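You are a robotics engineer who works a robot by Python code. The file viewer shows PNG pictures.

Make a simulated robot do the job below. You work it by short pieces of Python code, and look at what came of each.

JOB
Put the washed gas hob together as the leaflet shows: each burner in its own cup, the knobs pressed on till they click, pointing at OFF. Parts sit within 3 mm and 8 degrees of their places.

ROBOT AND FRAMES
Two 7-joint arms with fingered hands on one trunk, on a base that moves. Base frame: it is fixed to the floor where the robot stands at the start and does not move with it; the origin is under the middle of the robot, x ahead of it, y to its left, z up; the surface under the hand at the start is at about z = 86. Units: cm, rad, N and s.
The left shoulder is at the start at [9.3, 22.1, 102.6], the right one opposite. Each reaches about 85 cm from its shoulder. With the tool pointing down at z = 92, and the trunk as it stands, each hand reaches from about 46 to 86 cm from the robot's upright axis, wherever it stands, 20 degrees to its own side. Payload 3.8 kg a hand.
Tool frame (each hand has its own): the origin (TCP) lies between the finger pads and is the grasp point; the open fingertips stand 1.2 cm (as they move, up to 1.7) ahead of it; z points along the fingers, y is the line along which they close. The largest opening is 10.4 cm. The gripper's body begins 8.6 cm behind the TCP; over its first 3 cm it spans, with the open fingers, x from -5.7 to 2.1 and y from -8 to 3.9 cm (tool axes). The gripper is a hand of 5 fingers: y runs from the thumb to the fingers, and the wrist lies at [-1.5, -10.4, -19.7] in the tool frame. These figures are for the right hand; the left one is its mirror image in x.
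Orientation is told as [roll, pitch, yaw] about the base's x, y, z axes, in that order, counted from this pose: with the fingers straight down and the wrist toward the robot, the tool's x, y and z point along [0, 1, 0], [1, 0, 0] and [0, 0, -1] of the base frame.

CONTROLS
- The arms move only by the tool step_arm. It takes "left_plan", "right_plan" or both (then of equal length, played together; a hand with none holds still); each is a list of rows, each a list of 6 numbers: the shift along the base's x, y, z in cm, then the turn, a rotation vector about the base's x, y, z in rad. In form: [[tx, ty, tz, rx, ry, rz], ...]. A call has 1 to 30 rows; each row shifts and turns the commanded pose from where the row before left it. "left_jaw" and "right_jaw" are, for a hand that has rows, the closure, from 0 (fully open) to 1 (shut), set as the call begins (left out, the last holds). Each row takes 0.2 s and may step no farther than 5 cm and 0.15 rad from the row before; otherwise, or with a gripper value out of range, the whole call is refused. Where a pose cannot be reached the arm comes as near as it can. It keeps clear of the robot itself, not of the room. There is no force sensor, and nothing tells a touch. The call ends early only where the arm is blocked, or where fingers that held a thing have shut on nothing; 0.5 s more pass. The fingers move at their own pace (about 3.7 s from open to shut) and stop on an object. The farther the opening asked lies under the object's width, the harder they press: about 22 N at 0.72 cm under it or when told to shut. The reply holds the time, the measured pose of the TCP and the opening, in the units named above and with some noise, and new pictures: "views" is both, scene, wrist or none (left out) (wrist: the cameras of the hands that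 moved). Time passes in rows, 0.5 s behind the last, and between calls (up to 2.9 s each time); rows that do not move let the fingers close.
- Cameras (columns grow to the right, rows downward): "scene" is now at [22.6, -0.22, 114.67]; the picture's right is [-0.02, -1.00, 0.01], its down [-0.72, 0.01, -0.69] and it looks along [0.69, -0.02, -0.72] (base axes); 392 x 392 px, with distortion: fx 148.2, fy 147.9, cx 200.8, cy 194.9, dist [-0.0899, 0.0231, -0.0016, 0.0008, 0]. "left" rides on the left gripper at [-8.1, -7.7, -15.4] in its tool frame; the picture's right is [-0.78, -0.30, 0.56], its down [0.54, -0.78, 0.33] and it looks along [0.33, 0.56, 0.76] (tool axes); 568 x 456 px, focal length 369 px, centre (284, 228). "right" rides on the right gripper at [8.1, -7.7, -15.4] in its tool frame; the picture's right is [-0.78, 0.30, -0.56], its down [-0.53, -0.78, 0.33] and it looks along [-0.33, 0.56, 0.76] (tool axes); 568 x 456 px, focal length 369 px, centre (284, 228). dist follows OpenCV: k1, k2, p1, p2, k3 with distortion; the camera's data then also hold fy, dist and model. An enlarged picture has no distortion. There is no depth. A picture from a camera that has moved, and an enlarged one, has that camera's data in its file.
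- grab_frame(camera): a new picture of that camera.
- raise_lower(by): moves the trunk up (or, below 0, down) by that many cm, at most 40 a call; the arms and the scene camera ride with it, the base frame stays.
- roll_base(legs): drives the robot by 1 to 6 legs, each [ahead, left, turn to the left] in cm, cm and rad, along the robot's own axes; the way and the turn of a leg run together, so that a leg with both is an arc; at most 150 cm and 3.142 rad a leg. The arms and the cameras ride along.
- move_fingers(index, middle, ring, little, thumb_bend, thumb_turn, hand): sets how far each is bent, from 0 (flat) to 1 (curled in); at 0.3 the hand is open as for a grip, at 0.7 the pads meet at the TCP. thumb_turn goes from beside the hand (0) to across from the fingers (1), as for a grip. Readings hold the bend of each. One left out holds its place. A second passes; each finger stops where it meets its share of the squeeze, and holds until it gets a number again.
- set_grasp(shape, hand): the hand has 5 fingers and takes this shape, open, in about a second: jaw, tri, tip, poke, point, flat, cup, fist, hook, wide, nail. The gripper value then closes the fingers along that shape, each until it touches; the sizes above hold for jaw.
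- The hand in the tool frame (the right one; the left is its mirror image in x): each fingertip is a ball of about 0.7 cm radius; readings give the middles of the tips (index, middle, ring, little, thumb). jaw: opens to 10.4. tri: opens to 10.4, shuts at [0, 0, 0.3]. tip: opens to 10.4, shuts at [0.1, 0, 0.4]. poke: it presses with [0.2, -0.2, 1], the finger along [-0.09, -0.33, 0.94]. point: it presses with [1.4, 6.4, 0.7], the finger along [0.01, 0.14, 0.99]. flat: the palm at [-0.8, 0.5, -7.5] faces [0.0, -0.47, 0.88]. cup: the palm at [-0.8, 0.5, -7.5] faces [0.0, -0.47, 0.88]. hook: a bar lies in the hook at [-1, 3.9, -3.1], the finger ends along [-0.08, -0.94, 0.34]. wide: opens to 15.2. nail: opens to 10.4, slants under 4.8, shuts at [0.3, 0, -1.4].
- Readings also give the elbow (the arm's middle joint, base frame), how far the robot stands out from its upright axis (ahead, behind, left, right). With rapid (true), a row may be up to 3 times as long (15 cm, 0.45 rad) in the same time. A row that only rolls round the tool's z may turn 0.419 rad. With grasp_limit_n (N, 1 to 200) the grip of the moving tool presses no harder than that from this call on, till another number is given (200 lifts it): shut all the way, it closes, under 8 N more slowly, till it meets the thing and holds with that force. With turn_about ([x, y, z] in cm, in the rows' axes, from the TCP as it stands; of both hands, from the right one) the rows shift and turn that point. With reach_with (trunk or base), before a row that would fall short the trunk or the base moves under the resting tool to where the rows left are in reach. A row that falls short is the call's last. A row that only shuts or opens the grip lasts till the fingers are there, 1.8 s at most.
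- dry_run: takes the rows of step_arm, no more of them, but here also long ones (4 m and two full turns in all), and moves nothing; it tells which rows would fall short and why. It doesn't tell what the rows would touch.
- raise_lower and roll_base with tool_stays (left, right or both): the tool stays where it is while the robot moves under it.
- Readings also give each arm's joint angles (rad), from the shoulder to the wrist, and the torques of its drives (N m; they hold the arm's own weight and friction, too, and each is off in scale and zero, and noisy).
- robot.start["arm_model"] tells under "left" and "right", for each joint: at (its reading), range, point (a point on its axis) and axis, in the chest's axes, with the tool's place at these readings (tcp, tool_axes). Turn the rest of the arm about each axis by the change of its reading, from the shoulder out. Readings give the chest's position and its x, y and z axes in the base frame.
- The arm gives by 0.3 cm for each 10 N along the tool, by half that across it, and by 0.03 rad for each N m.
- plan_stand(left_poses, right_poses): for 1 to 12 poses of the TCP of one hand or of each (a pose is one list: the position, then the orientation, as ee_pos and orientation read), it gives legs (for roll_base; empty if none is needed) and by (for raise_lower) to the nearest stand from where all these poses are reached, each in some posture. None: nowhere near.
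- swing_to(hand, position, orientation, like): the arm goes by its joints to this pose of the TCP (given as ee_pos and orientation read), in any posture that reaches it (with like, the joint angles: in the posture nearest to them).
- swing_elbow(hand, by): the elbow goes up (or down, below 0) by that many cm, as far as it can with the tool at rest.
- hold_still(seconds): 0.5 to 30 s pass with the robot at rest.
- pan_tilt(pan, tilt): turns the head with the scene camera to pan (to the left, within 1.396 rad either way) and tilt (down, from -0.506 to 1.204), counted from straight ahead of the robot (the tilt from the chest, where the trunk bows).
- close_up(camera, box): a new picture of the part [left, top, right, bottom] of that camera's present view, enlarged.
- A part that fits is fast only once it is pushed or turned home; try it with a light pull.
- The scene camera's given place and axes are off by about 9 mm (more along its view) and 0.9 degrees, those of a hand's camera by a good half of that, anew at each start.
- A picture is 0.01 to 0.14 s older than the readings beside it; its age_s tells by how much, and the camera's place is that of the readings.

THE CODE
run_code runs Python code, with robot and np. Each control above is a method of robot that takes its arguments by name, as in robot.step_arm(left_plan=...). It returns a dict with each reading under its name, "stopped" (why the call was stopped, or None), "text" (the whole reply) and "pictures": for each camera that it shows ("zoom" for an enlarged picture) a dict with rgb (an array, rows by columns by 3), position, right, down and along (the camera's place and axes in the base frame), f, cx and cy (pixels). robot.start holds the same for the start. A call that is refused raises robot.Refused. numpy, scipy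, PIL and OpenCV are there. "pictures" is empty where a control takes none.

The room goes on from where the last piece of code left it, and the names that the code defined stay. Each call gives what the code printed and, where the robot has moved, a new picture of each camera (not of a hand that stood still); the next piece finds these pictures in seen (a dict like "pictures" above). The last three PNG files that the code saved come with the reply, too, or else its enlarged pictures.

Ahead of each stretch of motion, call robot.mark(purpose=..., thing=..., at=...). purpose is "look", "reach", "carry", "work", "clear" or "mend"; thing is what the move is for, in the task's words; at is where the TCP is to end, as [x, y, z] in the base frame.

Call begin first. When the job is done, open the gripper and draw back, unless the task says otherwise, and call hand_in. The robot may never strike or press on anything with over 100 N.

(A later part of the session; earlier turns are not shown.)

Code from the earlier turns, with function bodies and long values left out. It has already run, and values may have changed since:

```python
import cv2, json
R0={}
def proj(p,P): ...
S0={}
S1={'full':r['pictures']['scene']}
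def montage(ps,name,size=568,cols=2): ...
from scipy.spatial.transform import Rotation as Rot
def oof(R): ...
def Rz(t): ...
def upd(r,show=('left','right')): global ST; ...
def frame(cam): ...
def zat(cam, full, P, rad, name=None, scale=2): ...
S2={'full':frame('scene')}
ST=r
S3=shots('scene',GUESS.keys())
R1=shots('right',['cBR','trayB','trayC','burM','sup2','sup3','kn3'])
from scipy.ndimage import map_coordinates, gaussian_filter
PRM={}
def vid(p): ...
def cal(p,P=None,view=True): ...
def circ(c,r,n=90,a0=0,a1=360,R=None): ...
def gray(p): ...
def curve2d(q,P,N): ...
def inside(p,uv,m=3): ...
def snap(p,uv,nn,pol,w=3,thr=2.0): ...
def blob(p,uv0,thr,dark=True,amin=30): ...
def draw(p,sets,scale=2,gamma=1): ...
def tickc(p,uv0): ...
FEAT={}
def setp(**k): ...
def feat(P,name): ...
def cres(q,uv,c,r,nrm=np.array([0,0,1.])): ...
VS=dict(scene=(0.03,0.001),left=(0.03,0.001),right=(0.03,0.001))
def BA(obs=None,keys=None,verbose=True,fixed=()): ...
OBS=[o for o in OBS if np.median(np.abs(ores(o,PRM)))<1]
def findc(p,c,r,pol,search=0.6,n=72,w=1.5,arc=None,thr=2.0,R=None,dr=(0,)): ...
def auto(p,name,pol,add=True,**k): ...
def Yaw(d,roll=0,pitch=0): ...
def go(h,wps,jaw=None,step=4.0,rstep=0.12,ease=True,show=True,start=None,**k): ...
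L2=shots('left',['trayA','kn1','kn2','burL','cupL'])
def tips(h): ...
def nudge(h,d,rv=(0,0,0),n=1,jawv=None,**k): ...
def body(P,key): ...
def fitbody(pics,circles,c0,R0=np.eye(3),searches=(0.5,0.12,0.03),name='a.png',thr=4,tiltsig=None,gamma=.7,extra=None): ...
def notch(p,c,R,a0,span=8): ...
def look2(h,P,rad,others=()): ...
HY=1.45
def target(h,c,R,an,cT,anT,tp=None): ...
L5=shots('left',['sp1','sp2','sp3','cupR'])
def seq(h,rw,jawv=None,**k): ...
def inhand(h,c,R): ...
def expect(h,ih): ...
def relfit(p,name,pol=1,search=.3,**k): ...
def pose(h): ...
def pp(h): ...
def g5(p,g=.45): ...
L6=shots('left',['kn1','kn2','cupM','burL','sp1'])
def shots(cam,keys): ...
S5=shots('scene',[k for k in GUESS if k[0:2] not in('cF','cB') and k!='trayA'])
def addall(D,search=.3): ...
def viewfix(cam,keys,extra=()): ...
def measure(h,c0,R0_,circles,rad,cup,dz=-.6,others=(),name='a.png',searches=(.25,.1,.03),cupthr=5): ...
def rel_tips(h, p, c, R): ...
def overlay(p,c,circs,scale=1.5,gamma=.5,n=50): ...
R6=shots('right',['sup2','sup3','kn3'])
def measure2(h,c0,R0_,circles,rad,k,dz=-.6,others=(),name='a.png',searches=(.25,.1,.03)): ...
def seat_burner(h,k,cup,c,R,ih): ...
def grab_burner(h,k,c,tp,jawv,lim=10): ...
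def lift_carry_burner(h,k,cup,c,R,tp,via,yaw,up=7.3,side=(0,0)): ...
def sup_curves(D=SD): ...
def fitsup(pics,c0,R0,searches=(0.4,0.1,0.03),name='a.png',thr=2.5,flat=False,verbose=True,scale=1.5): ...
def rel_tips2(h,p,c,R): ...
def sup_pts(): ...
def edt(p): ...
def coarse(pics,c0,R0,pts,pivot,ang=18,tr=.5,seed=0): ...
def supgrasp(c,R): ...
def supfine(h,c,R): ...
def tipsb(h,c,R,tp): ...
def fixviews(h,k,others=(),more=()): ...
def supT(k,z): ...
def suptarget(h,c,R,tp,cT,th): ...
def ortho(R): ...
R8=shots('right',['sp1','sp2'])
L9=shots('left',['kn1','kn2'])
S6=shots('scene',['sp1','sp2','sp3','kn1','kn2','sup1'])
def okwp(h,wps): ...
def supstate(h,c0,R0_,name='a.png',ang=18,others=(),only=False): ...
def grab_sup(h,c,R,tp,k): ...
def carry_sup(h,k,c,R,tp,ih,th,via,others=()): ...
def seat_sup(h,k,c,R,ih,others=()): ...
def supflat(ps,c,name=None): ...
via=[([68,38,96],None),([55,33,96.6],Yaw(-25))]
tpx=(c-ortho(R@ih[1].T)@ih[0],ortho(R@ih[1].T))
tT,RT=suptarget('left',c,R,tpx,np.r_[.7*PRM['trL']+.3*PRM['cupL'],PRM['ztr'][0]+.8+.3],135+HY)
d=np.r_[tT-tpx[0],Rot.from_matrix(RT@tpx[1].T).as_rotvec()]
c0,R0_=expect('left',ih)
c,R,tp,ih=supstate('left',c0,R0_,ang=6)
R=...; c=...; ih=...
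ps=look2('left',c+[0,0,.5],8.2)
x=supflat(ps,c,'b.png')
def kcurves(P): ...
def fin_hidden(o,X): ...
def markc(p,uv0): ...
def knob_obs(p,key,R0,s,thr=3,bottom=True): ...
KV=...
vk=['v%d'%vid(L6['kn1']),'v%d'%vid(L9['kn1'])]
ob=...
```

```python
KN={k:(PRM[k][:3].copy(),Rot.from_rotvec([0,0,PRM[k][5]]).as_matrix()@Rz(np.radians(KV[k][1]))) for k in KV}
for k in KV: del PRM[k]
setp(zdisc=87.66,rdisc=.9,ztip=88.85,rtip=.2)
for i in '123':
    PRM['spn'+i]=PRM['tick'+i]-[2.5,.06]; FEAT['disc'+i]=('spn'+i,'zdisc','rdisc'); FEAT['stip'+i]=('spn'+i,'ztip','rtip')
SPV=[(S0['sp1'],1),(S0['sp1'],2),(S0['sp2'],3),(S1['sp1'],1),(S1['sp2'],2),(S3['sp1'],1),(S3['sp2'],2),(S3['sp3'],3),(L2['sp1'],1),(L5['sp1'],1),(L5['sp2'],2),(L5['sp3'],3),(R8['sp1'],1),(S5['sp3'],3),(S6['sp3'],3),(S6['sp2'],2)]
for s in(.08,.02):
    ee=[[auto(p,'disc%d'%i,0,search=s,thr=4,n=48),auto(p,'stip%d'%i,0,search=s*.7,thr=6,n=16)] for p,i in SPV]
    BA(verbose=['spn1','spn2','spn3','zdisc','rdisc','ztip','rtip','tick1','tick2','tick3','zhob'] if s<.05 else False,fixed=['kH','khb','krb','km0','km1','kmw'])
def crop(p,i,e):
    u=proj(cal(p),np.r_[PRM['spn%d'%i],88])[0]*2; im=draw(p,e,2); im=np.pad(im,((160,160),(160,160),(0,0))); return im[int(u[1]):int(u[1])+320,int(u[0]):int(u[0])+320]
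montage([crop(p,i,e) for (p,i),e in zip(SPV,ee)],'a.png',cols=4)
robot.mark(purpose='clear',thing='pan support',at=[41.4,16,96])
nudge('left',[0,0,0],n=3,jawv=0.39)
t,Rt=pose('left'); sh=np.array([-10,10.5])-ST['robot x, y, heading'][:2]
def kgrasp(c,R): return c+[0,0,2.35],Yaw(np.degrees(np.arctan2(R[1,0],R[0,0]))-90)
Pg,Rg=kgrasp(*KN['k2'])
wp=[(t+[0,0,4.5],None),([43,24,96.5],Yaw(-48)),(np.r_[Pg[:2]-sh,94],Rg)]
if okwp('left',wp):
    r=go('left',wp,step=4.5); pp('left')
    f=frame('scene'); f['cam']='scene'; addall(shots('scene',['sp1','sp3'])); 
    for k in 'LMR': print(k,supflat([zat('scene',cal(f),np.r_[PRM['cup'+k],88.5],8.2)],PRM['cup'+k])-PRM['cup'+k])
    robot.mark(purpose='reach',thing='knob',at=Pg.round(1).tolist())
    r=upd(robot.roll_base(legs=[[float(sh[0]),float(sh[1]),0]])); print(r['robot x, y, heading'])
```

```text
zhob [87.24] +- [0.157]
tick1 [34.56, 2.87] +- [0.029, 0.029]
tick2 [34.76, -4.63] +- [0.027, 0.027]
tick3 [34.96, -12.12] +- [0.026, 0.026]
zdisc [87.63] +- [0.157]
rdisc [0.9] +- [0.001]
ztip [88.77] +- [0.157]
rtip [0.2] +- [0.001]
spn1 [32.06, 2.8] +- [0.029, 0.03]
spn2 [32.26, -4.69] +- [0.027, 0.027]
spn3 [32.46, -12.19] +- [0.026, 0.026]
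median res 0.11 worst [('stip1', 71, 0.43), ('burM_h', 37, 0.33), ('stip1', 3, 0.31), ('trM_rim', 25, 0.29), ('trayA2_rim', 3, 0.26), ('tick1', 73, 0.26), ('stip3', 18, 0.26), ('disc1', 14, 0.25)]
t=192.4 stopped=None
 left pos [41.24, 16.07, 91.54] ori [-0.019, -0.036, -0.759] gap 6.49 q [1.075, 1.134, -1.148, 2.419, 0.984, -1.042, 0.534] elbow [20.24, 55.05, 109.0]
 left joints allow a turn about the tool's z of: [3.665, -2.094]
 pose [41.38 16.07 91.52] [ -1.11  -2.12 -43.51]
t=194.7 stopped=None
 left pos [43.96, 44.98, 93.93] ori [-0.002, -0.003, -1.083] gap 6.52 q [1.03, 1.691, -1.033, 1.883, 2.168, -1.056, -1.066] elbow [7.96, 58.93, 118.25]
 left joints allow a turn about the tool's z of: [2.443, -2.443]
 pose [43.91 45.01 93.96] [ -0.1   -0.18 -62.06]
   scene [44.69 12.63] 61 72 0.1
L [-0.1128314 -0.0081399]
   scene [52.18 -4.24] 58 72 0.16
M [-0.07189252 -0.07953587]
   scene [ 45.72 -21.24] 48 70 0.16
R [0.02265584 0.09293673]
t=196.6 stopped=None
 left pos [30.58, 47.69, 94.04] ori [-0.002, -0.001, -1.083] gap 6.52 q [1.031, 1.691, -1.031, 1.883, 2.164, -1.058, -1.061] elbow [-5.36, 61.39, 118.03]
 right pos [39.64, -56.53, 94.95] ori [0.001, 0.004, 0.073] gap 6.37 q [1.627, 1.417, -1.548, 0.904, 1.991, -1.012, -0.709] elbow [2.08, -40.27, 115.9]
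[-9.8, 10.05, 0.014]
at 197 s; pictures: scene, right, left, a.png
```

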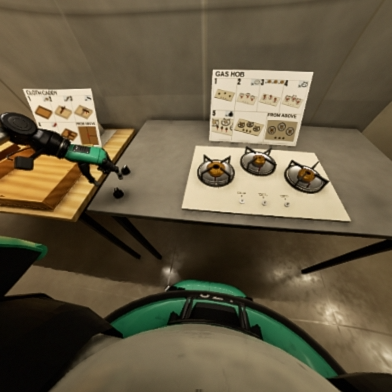

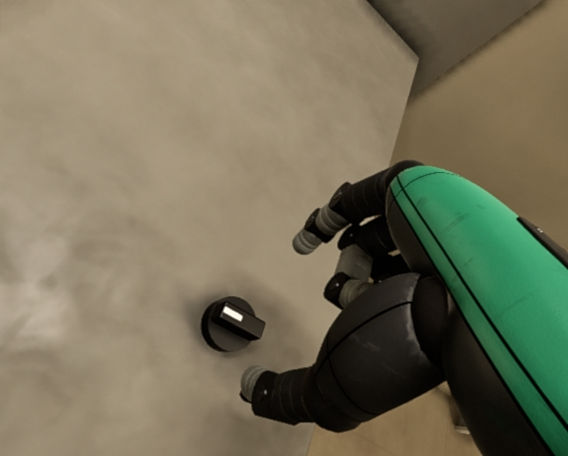

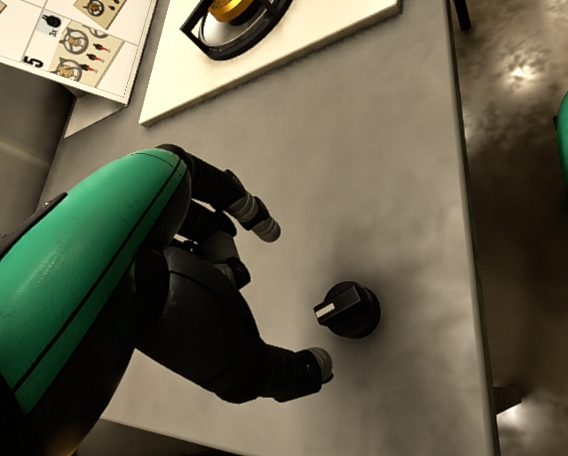

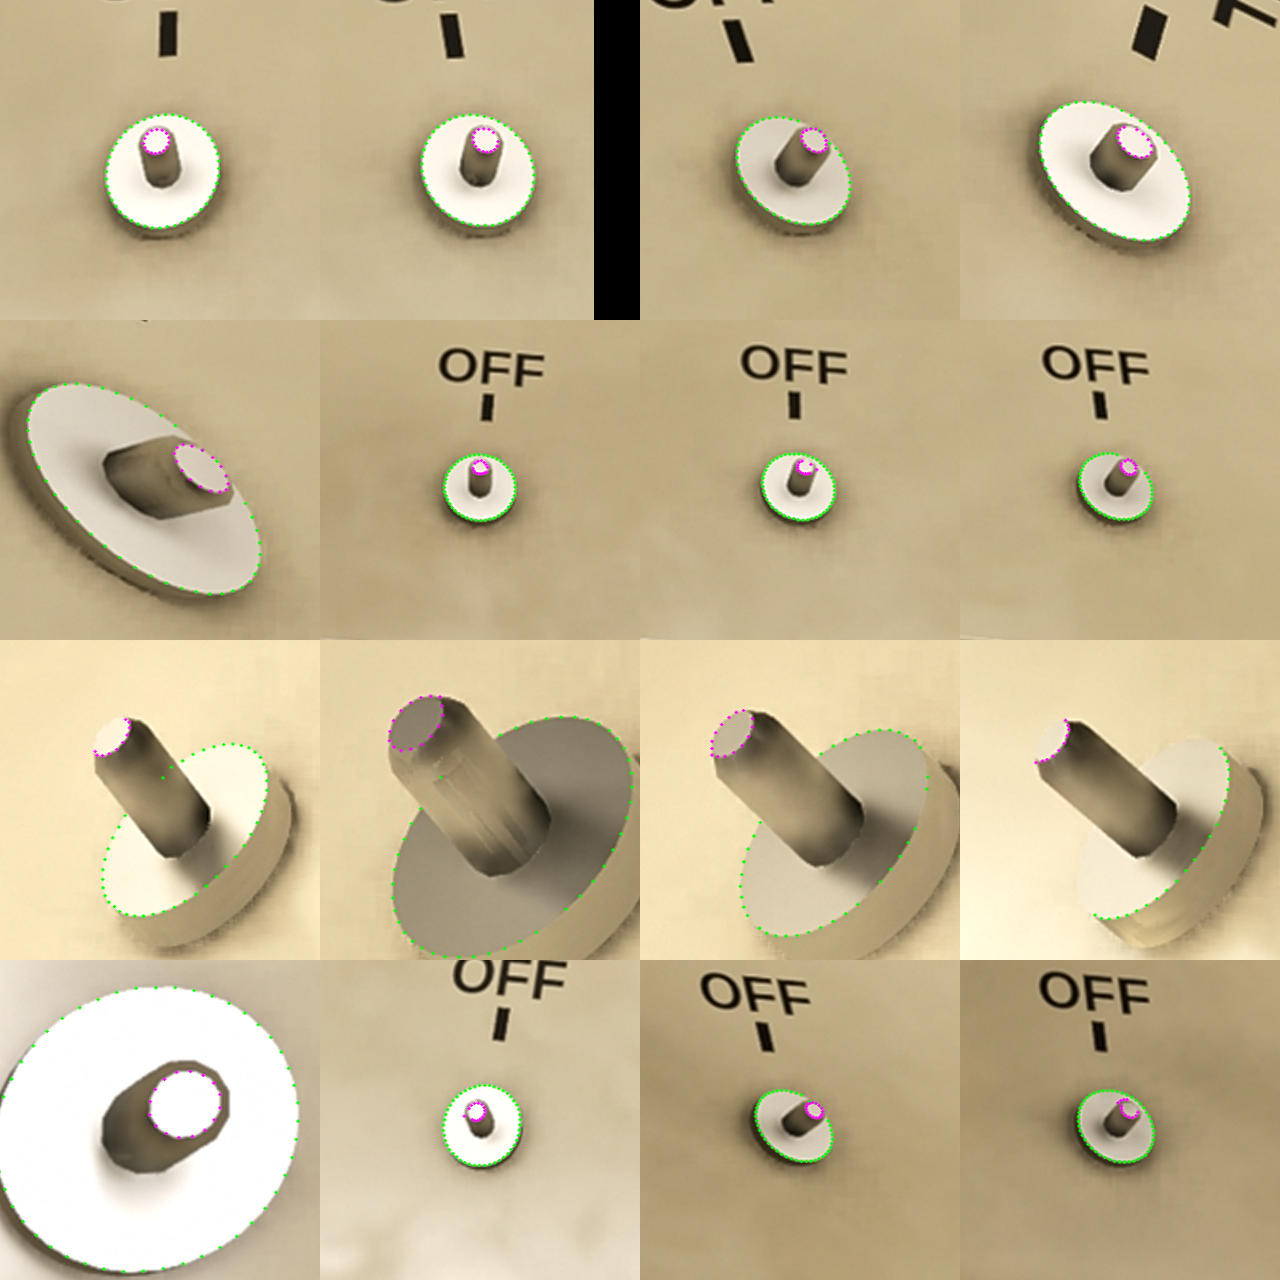

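```python
print(KN)
print(ST.keys())
pp('left');pp('right')
```

```text
{'k3': (array([ 39.82145014, -57.06617183,  86.05357008]), array([[-0.08052596, -0.99675251,  0.        ],
       [ 0.99675251, -0.08052596,  0.        ],
       [ 0.        ,  0.        ,  1.        ]])), 'k1': (array([42.20012055, 50.44256156, 86.04553808]), array([[ 0.9948141 ,  0.10170996,  0.        ],
       [-0.10170996,  0.9948141 ,  0.        ],
       [ 0.        ,  0.        ,  1.        ]])), 'k2': (array([30.35871984, 47.75798991, 86.05162453]), array([[ 0.88354844, -0.46833979,  0.        ],
       [ 0.46833979,  0.88354844,  0.        ],
       [ 0.        ,  0.        ,  1.        ]]))}
dict_keys(['stopped', 'text', 'time', 'left_ee_pos', 'left_orientation', 'left_finger_gap', 'left_shape', 'left_bend', 'left_fingertips', 'left_joint angles', 'left_joint torques', 'left_elbow', 'right_ee_pos', 'right_orientation', 'right_finger_gap', 'right_shape', 'right_bend', 'right_fingertips', 'right_joint angles', 'right_joint torques', 'right_elbow', 'trunk travel left (down, up)', 'robot x, y, heading', 'stands out', 'chest position', 'chest axes', 'head pan, tilt', 'pictures'])
 pose [30.54 47.73 94.11] [ -0.13  -0.12 -62.  ]
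 pose [ 39.61 -56.49  94.99] [0.05 0.28 4.26]
at 197 s; pictures: none, as the robot has not moved
```

```python
fs=frame('scene'); fl=frame('left'); fr=frame('right')
from PIL import Image
Image.fromarray(np.asarray(fs['rgb']).astype(np.uint8)).resize((980,980),Image.LANCZOS).save('s.png')
Image.fromarray(np.hstack([np.asarray(fl['rgb']),np.asarray(fr['rgb'])]).astype(np.uint8)).save('lr.png')
fs['cam']='scene'
ps=[zat('scene',cal(fs),[*PRM['spn%d'%i][:2],88],3) for i in (1,2,3)]
ps.append(zat('scene',cal(fs),[78,-3,86],22))
montage([p['rgb'] for p in ps],'m.png',2) if False else Image.fromarray(np.vstack([np.hstack([np.asarray(p['rgb']) for p in ps[:2]]),np.hstack([np.asarray(p['rgb']) for p in ps[2:]])]).astype(np.uint8)).resize((1176,1176),Image.LANCZOS).save('m.png')
print(ST['left_fingertips'],ST['left_bend'])
import os; print(sorted([f for f in os.listdir('.') if f.endswith('.png')]), os.getcwd())
```

```text
[[0.0, 3.93, 0.47], [0.9, -0.43, -4.79], [2.5, -0.74, -5.53], [3.71, -0.81, -6.19], [0.08, -4.05, 0.26]] [0.45, 0.93, 0.95, 0.97, 0.45, 1.0]
['a.png', 'b.png', 'c.png', 'lr.png', 'm.png', 's.png'] /workdir/runs/start0
at 197 s; pictures: s.png, lr.png, m.png
```

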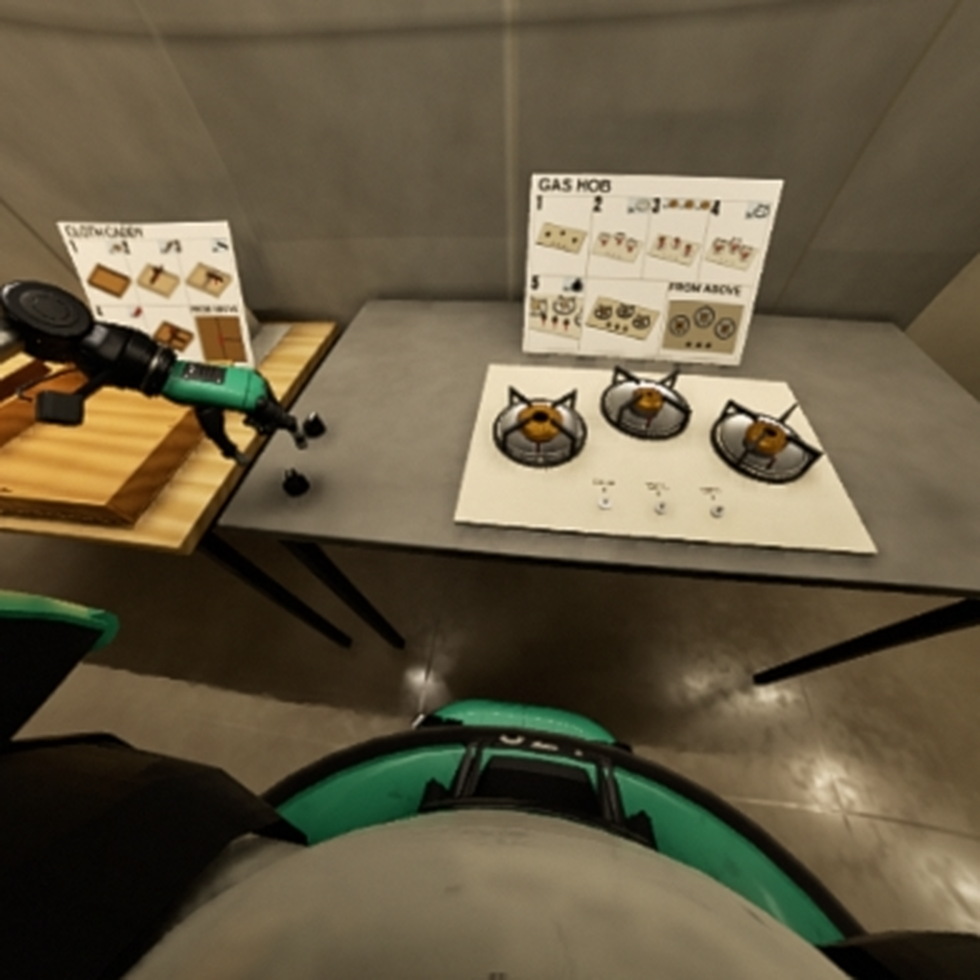

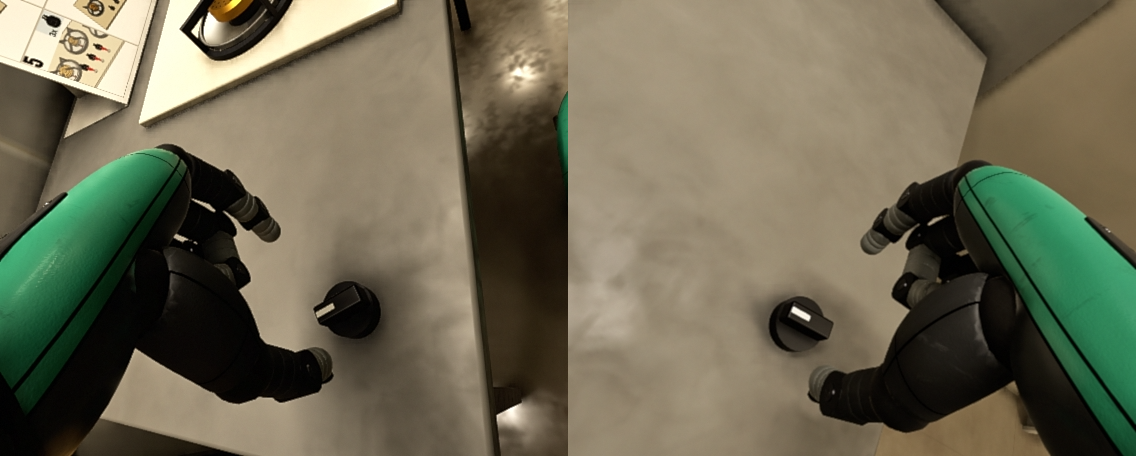

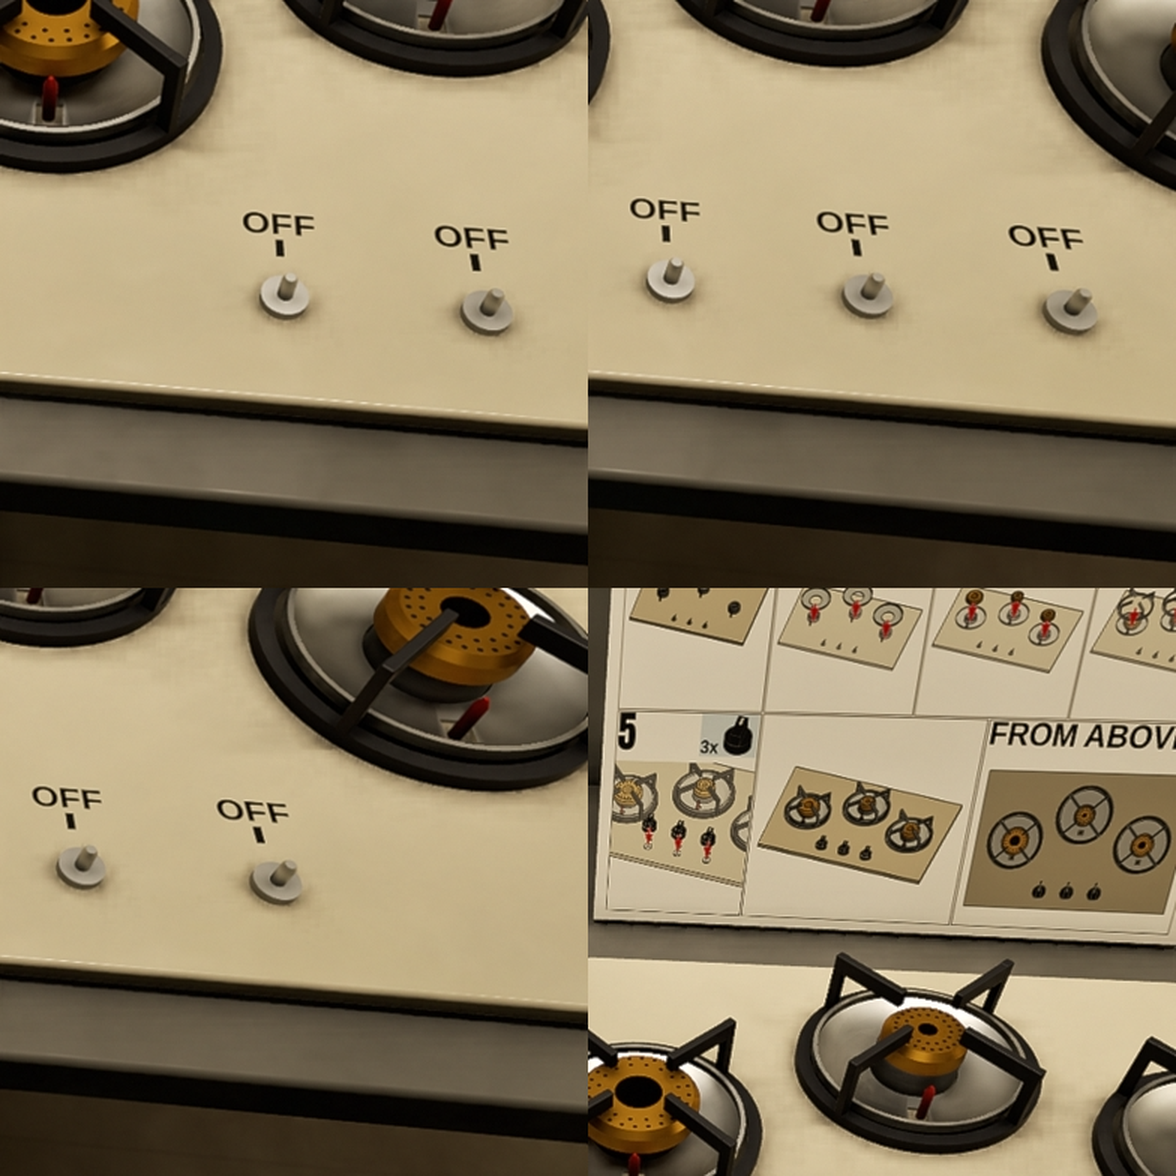

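```python
c,R=KN['k2']; g,G=kgrasp(c,R)
robot.mark(purpose='reach',thing='knob',at=[float(x) for x in c+[0,0,2.35]])
upd(robot.set_grasp(shape='tri',hand='left'),('left',)); print(ST['left_fingertips'])
w=[(c+[0,0,3.4],G)]
if okwp('left',w): go('left',w,jaw=0.72,step=1.2)
print(ST['left_fingertips']); pp('left')
def fitknob(ps,c,R,bottom=True,verbose=True,extra=(),xk=()):
    key='kk'; PRM[key]=np.r_[c,0,0,0.]
    for p in ps: PRM.setdefault('v%d'%vid(p),np.zeros(6))
    for s in (.4,.25,.1,.03,.03):
        ob=sum([knob_obs(p,key,R,s,3,bottom) for p in ps],[])
        BA(ob+list(extra),[key]+list(xk),verbose=False)
    if verbose: BA(ob+list(extra),[key]+list(xk),verbose=True)
    v=PRM[key].copy(); c2=v[:3]; R2=Rot.from_rotvec(v[3:]).as_matrix()@R
    ims=[]
    for p in ps:
        a=np.asarray(p['rgb']).astype(float); a=(255*(a/255)**.55).astype(np.uint8).copy()
        for o in ob:
            if o['p'] is p:
                for u in o['uv']: cv2.circle(a,(int(u[0]),int(u[1])),1,(255,0,0) if o['name']!='m' else (0,255,0),-1)
        ims.append(a)
    del PRM[key]
    print(' knob',np.round(c2,2),'tilt',np.round(np.degrees(R2[:2,2]),1),'pointer',round(np.degrees(np.arctan2(R2[1,0],R2[0,0])),1))
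    return c2,R2,ims
import cv2
ps=look2('left',c+[0,0,1.4],3.2)
c1,R1,ims=fitknob(ps[:1],c,R); rel_tips2('left',ps[0],c1,R1)
montage(ims+ps[1:],'m.png')
```

```text
t=197.5 stopped=None
 left pos [30.55, 47.69, 94.06] ori [-0.002, -0.001, -1.083] gap 9.5 q [1.031, 1.691, -1.031, 1.883, 2.164, -1.058, -1.061] elbow [-5.36, 61.39, 118.03]
[[-0.81, 5.54, 0.44], [0.93, 5.26, 0.48], [2.5, -0.74, -5.53], [3.71, -0.81, -6.19], [-0.01, -5.91, 0.17]]
t=199.9 stopped=None
 left pos [30.31, 47.8, 89.5] ori [-0.002, -0.001, -1.083] gap 3.11 q [0.97, 1.667, -1.098, 1.869, 2.159, -0.955, -1.131] elbow [-4.7, 61.59, 117.44]
 left joints allow a turn about the tool's z of: [2.443, -0.698]
[[-0.9, 2.39, 0.38], [0.98, 2.32, 0.39], [2.5, -0.74, -5.53], [3.71, -0.81, -6.19], [-0.03, -2.31, 0.34]]
 pose [30.35 47.81 89.51] [ -0.09  -0.08 -62.05]
kk [30.35, 47.86, 85.99, -0.0, 0.0, -0.0] +- [0.009, 0.005, 0.016, 0.003, 0.003, 0.008]
median res 0.12 worst [('b', 92, 0.2), ('m', 92, 0.19), ('t', 92, 0.13), ('m', 92, 0.11), ('m', 92, 0.06), ('m', 92, 0.04)]
 knob [30.35 47.86 85.99] tilt [0.1 0. ] pointer 27.7
 tips in body [[-0.88, -2.44, 3.14], [1.0, -2.36, 3.13], [2.51, 0.71, 9.05], [3.72, 0.79, 9.71], [-0.03, 2.26, 3.18]]
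at 200 s; pictures: scene, left, m.png
```

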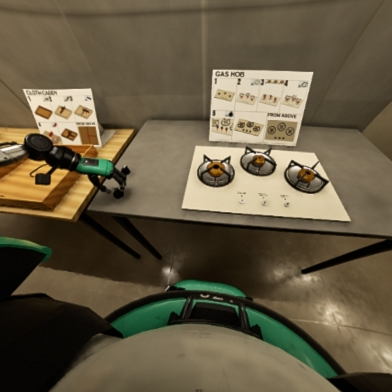

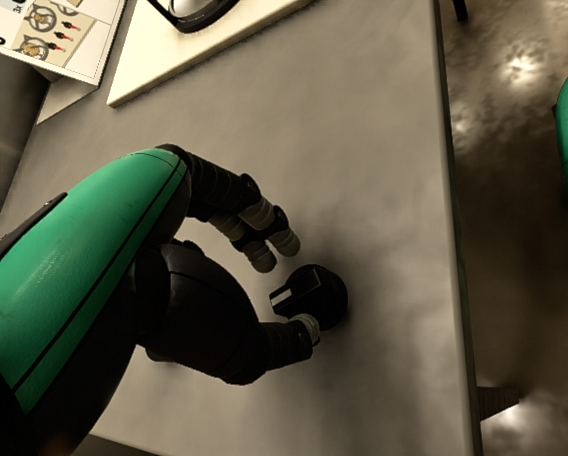

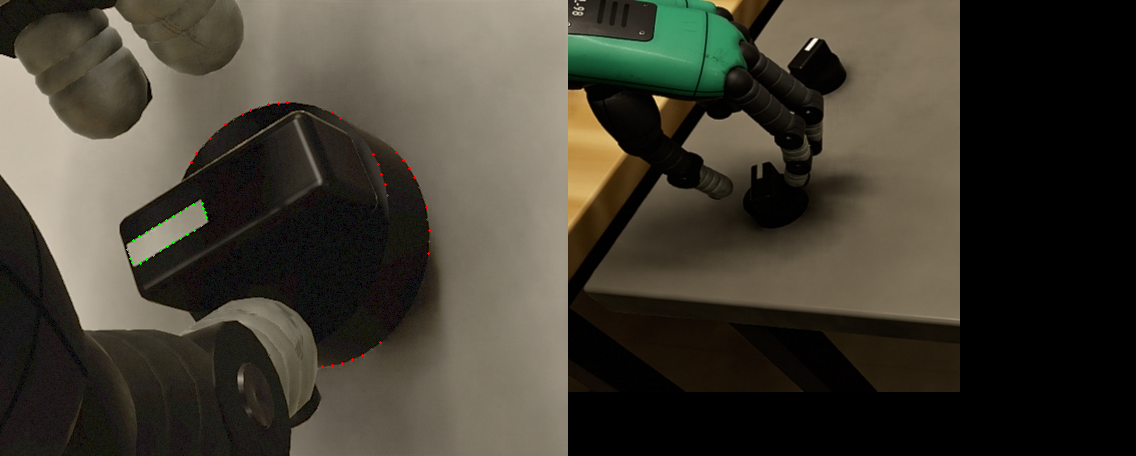

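```python
d=R1@np.array([-0.02,0.07,-1.1])
seq('left',[d*.6,d*.4])
seq('left',[[0,0,0]]*2,jawv=1.0,grasp_limit_n=18)
print(ST['left_fingertips'],ST['left_bend'])
ps=look2('left',c+[0,0,1.4],3.2)
c1,R1,ims=fitknob(ps[:1],c1,R1); tp=rel_tips2('left',ps[0],c1,R1)
montage(ims+ps[1:],'m.png')
```

```text
t=200.6 stopped=None
 left pos [30.47, 47.85, 88.37] ori [-0.002, -0.001, -1.083] gap 2.84 q [0.956, 1.655, -1.112, 1.855, 2.159, -0.934, -1.15] elbow [-4.44, 61.5, 117.46]
 left joints allow a turn about the tool's z of: [2.443, -0.698]
 pose [30.47 47.86 88.36] [ -0.08  -0.08 -62.05]
t=203.1 stopped=None
 left pos [30.45, 47.87, 88.42] ori [-0.002, -0.001, -1.083] gap 1.18 q [0.956, 1.655, -1.11, 1.855, 2.159, -0.935, -1.15] elbow [-4.44, 61.5, 117.46]
 left joints allow a turn about the tool's z of: [2.443, -0.698]
 pose [30.44 47.88 88.41] [-6.000e-02 -7.000e-02 -6.207e+01]
[[-0.76, 1.62, 0.61], [0.87, 1.16, 0.18], [2.42, -0.48, -6.43], [3.73, -0.51, -7.01], [0.04, -1.49, 0.3]] [0.63, 0.68, 1.0, 1.0, 0.65, 1.0]
kk [30.29, 47.87, 85.98, 0.0, -0.0, 0.04] +- [0.009, 0.006, 0.016, 0.003, 0.003, 0.008]
median res 0.19 worst [('m', 93, 0.45), ('t', 93, 0.23), ('b', 93, 0.2), ('m', 93, 0.18), ('m', 93, 0.13), ('m', 93, 0.11)]
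 knob [30.29 47.87 85.98] tilt [-0.1 -0.1] pointer 29.8
 tips in body [[-0.68, -1.65, 1.81], [0.97, -1.24, 2.24], [2.58, 0.36, 8.84], [3.89, 0.35, 9.42], [0.22, 1.43, 2.11]]
at 203 s; pictures: scene, left, m.png
```

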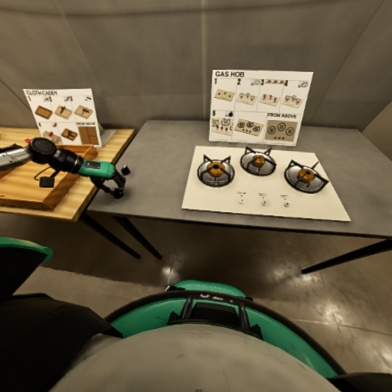

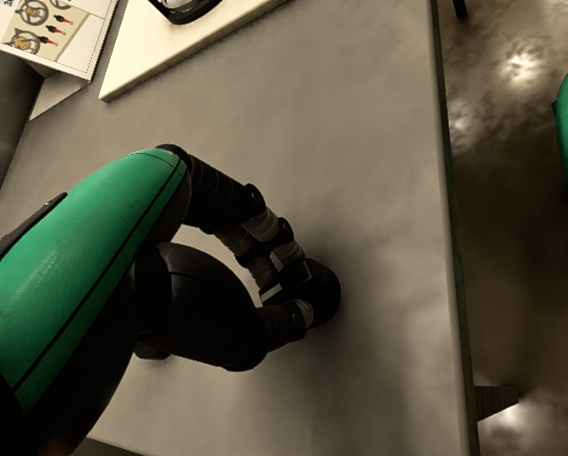

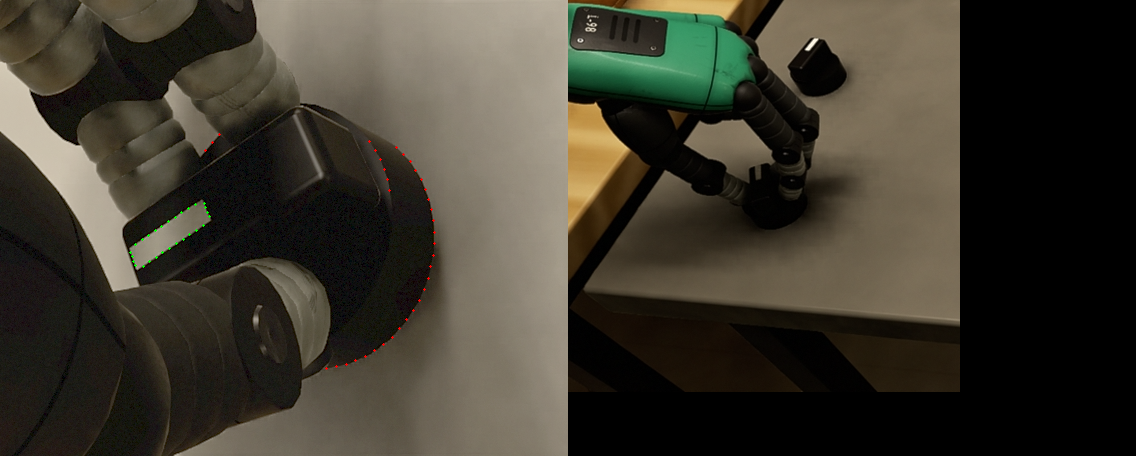

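```python
t,_=pose('left')
robot.mark(purpose='mend',thing='knob',at=[float(x) for x in t+[0,0,.25]])
seq('left',[[0,0,0],[0,0,0],R1@np.array([-0.14,0.05,0.25])],jawv=0.83)
print(ST['left_fingertips'])
ps=look2('left',c+[0,0,1.4],3.2)
c1,R1,ims=fitknob(ps[:1],c1,R1,verbose=False); tp=rel_tips2('left',ps[0],c1,R1)
montage(ims+ps[1:],'m.png')
```

```text
t=204.6 stopped=None
 left pos [30.25, 47.79, 88.5] ori [0.0, -0.001, -1.083] gap 1.79 q [0.958, 1.663, -1.11, 1.866, 2.159, -0.934, -1.147] elbow [-4.81, 61.58, 117.47]
 left joints allow a turn about the tool's z of: [2.443, -0.698]
 pose [30.16 47.82 88.57] [-2.000e-02 -1.000e-01 -6.205e+01]
[[-0.81, 1.32, 0.28], [0.91, 1.43, 0.34], [2.57, -0.61, -5.83], [3.56, -0.81, -6.38], [-0.09, -1.21, 0.24]]
 knob [30.12 47.86 86.1 ] tilt [ 0.5 -1.8] pointer 27.8
 tips in body [[-0.83, -1.22, 2.31], [0.89, -1.33, 2.24], [2.59, 0.93, 8.33], [3.58, 1.15, 8.86], [-0.12, 1.31, 2.26]]
at 205 s; pictures: scene, left, m.png
```

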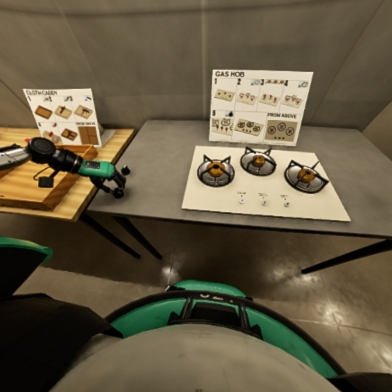

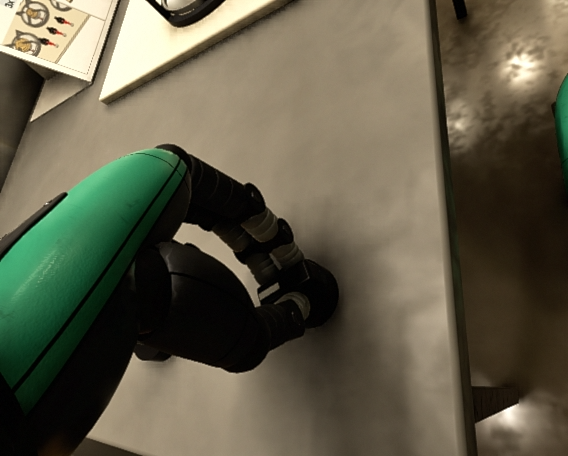

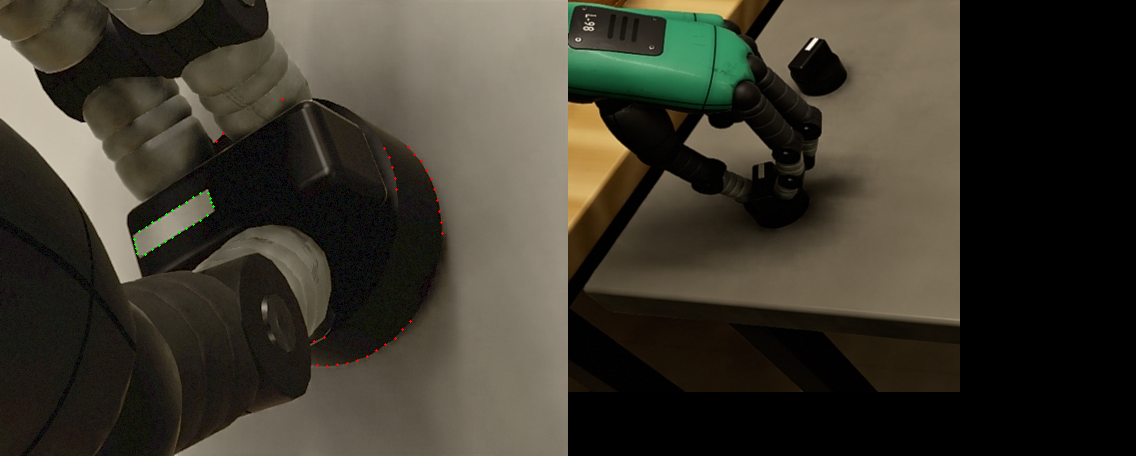

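```python
seq('left',[[0,0,0]],jawv=1.0,grasp_limit_n=18)
print(ST['left_fingertips'],ST['left_bend'])
ps=look2('left',c+[0,0,1.4],3.2)
c1,R1,ims=fitknob(ps[:1],c1,R1,verbose=True); tp=rel_tips2('left',ps[0],c1,R1)
montage(ims+ps[1:],'m.png')
```

```text
t=205.8 stopped=None
 left pos [30.25, 47.77, 88.52] ori [-0.002, -0.001, -1.083] gap 1.32 q [0.958, 1.663, -1.108, 1.866, 2.161, -0.934, -1.147] elbow [-4.81, 61.58, 117.47]
 left joints allow a turn about the tool's z of: [2.443, -0.698]
 pose [30.16 47.8  88.59] [ -0.08  -0.12 -62.05]
[[-0.84, 1.34, 0.33], [0.88, 1.35, 0.29], [2.52, -0.72, -5.99], [3.68, -0.71, -6.64], [-0.12, -0.97, 0.08]] [0.66, 0.67, 0.98, 0.99, 0.66, 1.0]
kk [30.09, 47.85, 86.14, 0.0, 0.0, 0.03] +- [0.009, 0.005, 0.015, 0.003, 0.002, 0.008]
median res 0.14500000000000002 worst [('m', 95, 0.51), ('b', 95, 0.29), ('m', 95, 0.16), ('m', 95, 0.13), ('m', 95, 0.08), ('t', 95, 0.08)]
 knob [30.09 47.85 86.14] tilt [ 0.8 -2.1] pointer 29.3
 tips in body [[-0.88, -1.24, 2.25], [0.84, -1.28, 2.28], [2.57, 1.0, 8.46], [3.73, 0.99, 9.11], [-0.1, 1.06, 2.4]]
at 206 s; pictures: scene, left, m.png
```

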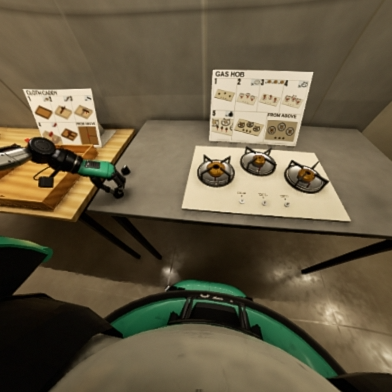

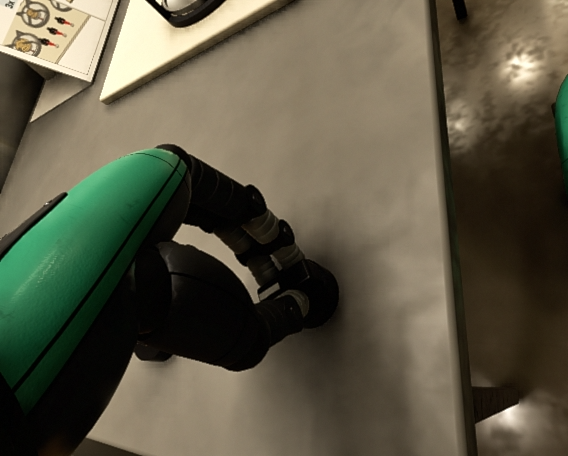

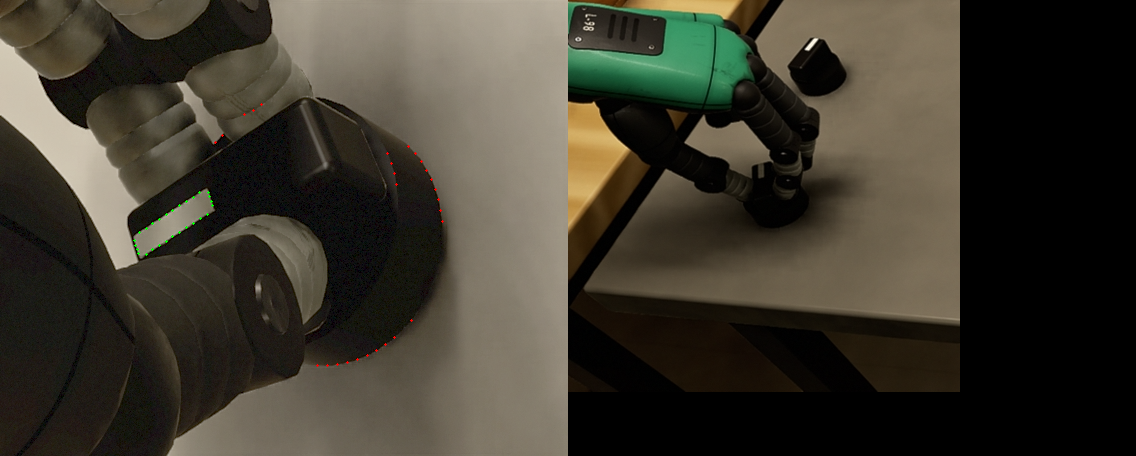

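```python
print({k:np.round(v,3).tolist() for k,v in PRM.items() if not(k[0]=='v' and k[1:].isdigit())})
SREF=shots('scene',['sp1','sp2','sp3'])
SP={i:np.array([*PRM['spn%d'%i][:2],87.63]) for i in (1,2,3)}
T,Q=suptarget('left',c1,R1,tp,SP[2]+[0,0,2.6],1.45)
print(T,np.degrees(oof(Q)))
t,Rn=pose('left')
from scipy.spatial.transform import Slerp
sl=Slerp([0,1],Rot.from_matrix([Rn,Q]))
w=[(t+[0,-.3,2.5],None),([30.5,41,95],sl(.15).as_matrix()),([31.5,18,96],sl(.65).as_matrix()),(T+[0,4,1.8],Q),(T,Q)]
robot.mark(purpose='carry',thing='knob',at=[float(x) for x in T-[0,0,2.6]])
if okwp('left',w): go('left',w,step=3.5)
pp('left')
```

```text
{'scene_t': [-0.0, 0.684, -1.394], 'scene_r': [-0.004, -0.004, 0.014], 'left_t': [-0.226, 0.474, -0.042], 'left_r': [-0.002, 0.003, 0.003], 'right_t': [-0.019, -0.3, 0.331], 'right_r': [-0.005, -0.01, -0.004], 'zhob': [87.239], 'zcup': [89.026], 'zbur': [88.628], 'rL': [2.036], 'rM': [1.234], 'rR': [1.632], 'cupL': [44.802, 12.64], 'cupM': [52.247, -4.161], 'cupR': [45.702, -21.333], 'tick1': [34.561, 2.867], 'tick2': [34.761, -4.625], 'tick3': [34.959, -12.123], 'burS': [71.59, 22.953], 'burM': [48.965, -57.7], 'burL': [55.057, 30.975], 'hS': [0.584], 'hM': [0.983], 'hL': [1.388], 'trayA': [34.468, 33.702], 'trayB': [75.013, -35.954], 'trayC': [77.506, -55.429], 'zrim': [87.425], 'rrim': [6.132], 'zhole': [86.228], 'rhole': [2.706], 'trayA2': [40.212, 33.859], 'rout': [6.41], 'zband': [86.821], 'tS': [2.205], 'tM': [2.605], 'tL': [3.199], 'trL': [44.804, 12.743], 'ztr': [88.607], 'trM': [52.198, -4.157], 'trR': [45.844, -21.427], 'zbu': [90.418], 'buL': [44.796, 12.717], 'buM': [52.21, -4.209], 'buR': [45.762, -21.402], 'kH': [2.817], 'khb': [1.281], 'krb': [1.795], 'km0': [0.19], 'km1': [1.493], 'kmw': [0.171], 'zdisc': [87.626], 'rdisc':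 [0.904], 'ztip': [88.772], 'rtip': [0.198], 'spn1': [32.064, 2.802], 'spn2': [32.263, -4.691], 'spn3': [32.461, -12.187]}
[32.25380572 -4.59535949 92.75287555] [ -0.31811559  -2.36789561 -89.85488186]
t=210.1 stopped=None
 left pos [32.44, -4.88, 92.97] ori [-0.005, -0.037, -1.573] gap 1.28 q [1.319, 0.232, -1.267, 1.6, 1.417, -1.127, -0.326] elbow [21.81, 36.45, 106.48]
 left joints allow a turn about the tool's z of: [1.571, -2.793]
 pose [32.44 -4.89 92.97] [ -0.3   -2.23 -90.1 ]
at 210 s; pictures: scene, left, 1149_zoom.png, 1150_zoom.png, 1151_zoom.png
```

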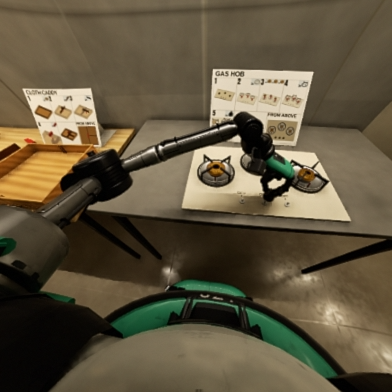

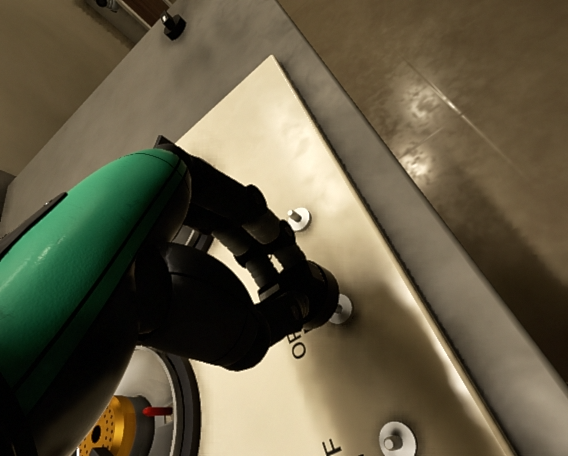

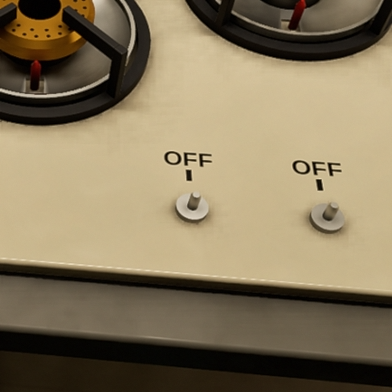

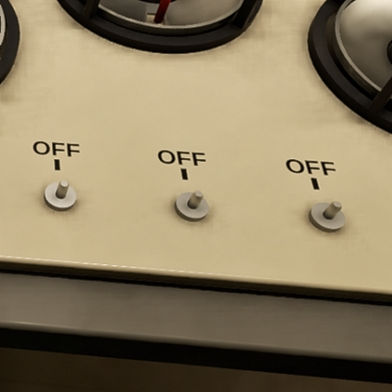

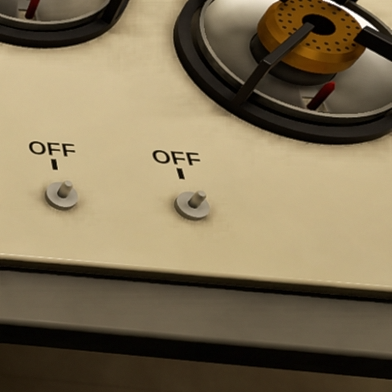

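```python
print(VS)
KH=(tp[1].T@(c1-tp[0]),tp[1].T@R1)
t,Rn=pose('left'); c2=t+Rn@KH[0]; R2=Rn@KH[1]
ps=look2('left',c2+[0,0,.3],3.4)
DL=shots('left',['sp1','sp3'])
montage([ps[0],ps[1]]+[DL[k] for k in('sp1','sp3') if k in DL],'m.png')
print([vid(p) for p in ps],[vid(DL[k]) for k in DL])
```

```text
{'scene': (0.06, 0.002), 'left': (0.08, 0.002), 'right': (0.08, 0.002)}
[96, 91] [96, 96, 96]
at 210 s; pictures: m.png
```

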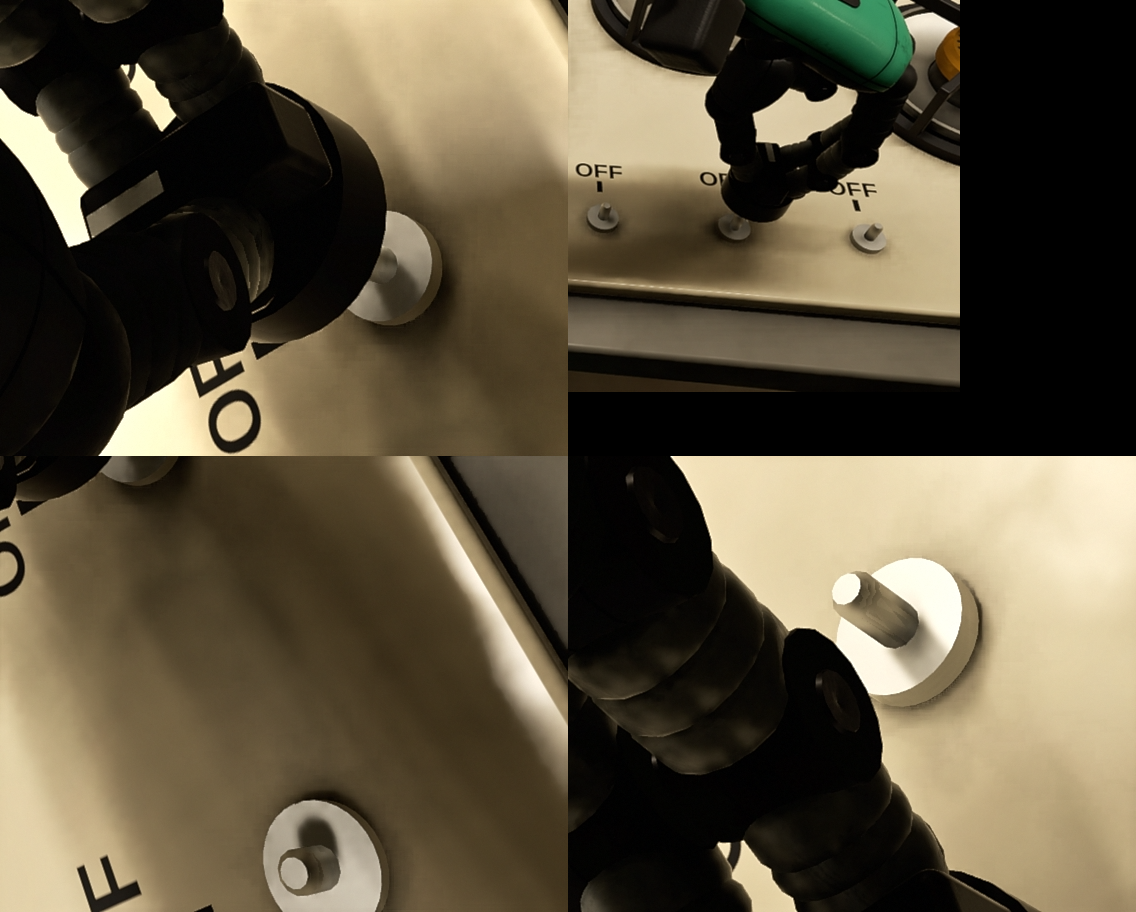

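```python
def lmobs(items,search=.3):
    ob=[]
    for p,name,pol in items:
        PRM.setdefault('v%d'%vid(p),np.zeros(6))
        if name.startswith('tick'):
            uv0=proj(cal(p),feat(PRM,name)[0])[0]; ob.append(dict(p=p,kind='p',name=name,uv=tickc(p,uv0))); continue
        cc,r=feat(PRM,name); e=findc(p,cc,r,pol,search=search,thr=4)
        if len(e)>8: ob.append(dict(p=p,kind='c',name=name,uv=e))
    return ob
def fixviews(items,verbose=True):
    keys=sorted({'v%d'%vid(i[0]) for i in items})
    ob=lmobs([i for i in items if not i[1].startswith('stip')],.3); BA(ob,keys,verbose=False)
    ob=lmobs(items,.03); BA(ob,keys,verbose=verbose); return ob,keys
def drawobs(p,ob,a=None):
    if a is None: a=np.asarray(p['rgb']).astype(np.uint8).copy()
    for o in ob:
        if o['p'] is p:
            for u in np.atleast_2d(o['uv']): cv2.circle(a,(int(u[0]),int(u[1])),0 if p['cam']=='scene' else 1,(0,0,255),-1)
    return a
it=[(ps[0],'disc2',-1),(DL['sp1'],'disc1',-1),(DL['sp1'],'stip1',-1),(DL['sp3'],'disc3',-1),(DL['sp3'],'stip3',-1),(ps[1],'tick1',0),(ps[1],'tick3',0),(ps[1],'disc1',0),(ps[1],'disc3',0)]
ob,vk=fixviews(it)
c2,R2,ims=fitknob(ps[:1],c2,R2)
print('off',np.round(c2-SP[2],2))
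c2,R2,ims=fitknob(ps,c2,R2,extra=ob,xk=vk)
print('off',np.round(c2-SP[2],2)); tp=rel_tips2('left',ps[0],c2,R2)
montage([drawobs(ps[0],ob,ims[0]),drawobs(ps[1],ob,ims[1]),drawobs(DL['sp1'],ob),drawobs(DL['sp3'],ob)],'m.png')
```

```text
v91 [-0.0013, -0.0064, -0.0022, 0.0005, 0.0, 0.0005] +- 
v96 [-0.0142, 0.0358, -0.0322, -0.0001, -0.0004, 0.0007] +- 
median res 0.1 worst [('stip3', 96, 0.19), ('disc3', 96, 0.12), ('disc1', 91, 0.12), ('disc1', 96, 0.1), ('stip1', 96, 0.1), ('tick1', 91, 0.09), ('disc2', 96, 0.08), ('disc3', 91, 0.08)]
kk [32.49, -4.93, 90.4, 0.01, 0.01, -0.0] +- [0.007, 0.009, 0.019, 0.003, 0.003, 0.007]
median res 0.1 worst [('t', 96, 0.21), ('b', 96, 0.16), ('m', 96, 0.1), ('m', 96, 0.1), ('m', 96, 0.1), ('m', 96, 0.06)]
 knob [32.49 -4.93 90.4 ] tilt [ 0.5 -0.6] pointer 0.9
off [ 0.23 -0.24  2.77]
kk [32.49, -4.93, 90.41, -0.0, -0.0, 0.0] +- [0.009, 0.009, 0.019, 0.003, 0.003, 0.006]
v91 [-0.0031, -0.0002, -0.0009, 0.0006, 0.0, 0.0005] +- 
v96 [-0.0191, 0.0326, -0.0327, -0.0002, -0.0002, 0.0006] +- 
median res 0.11 worst [('m', 96, 0.18), ('t', 96, 0.18), ('stip3', 96, 0.18), ('t', 91, 0.16), ('b', 96, 0.15), ('b', 91, 0.14), ('disc3', 96, 0.12), ('disc1', 91, 0.12)]
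 knob [32.49 -4.93 90.41] tilt [ 0.5 -0.6] pointer 1.0
off [ 0.22 -0.24  2.78]
 tips in body [[-0.93, -1.07, 2.33], [0.89, -1.09, 2.39], [2.4, 0.9, 9.07], [3.66, 0.97, 9.64], [-0.1, 1.11, 2.32]]
at 210 s; pictures: m.png
```

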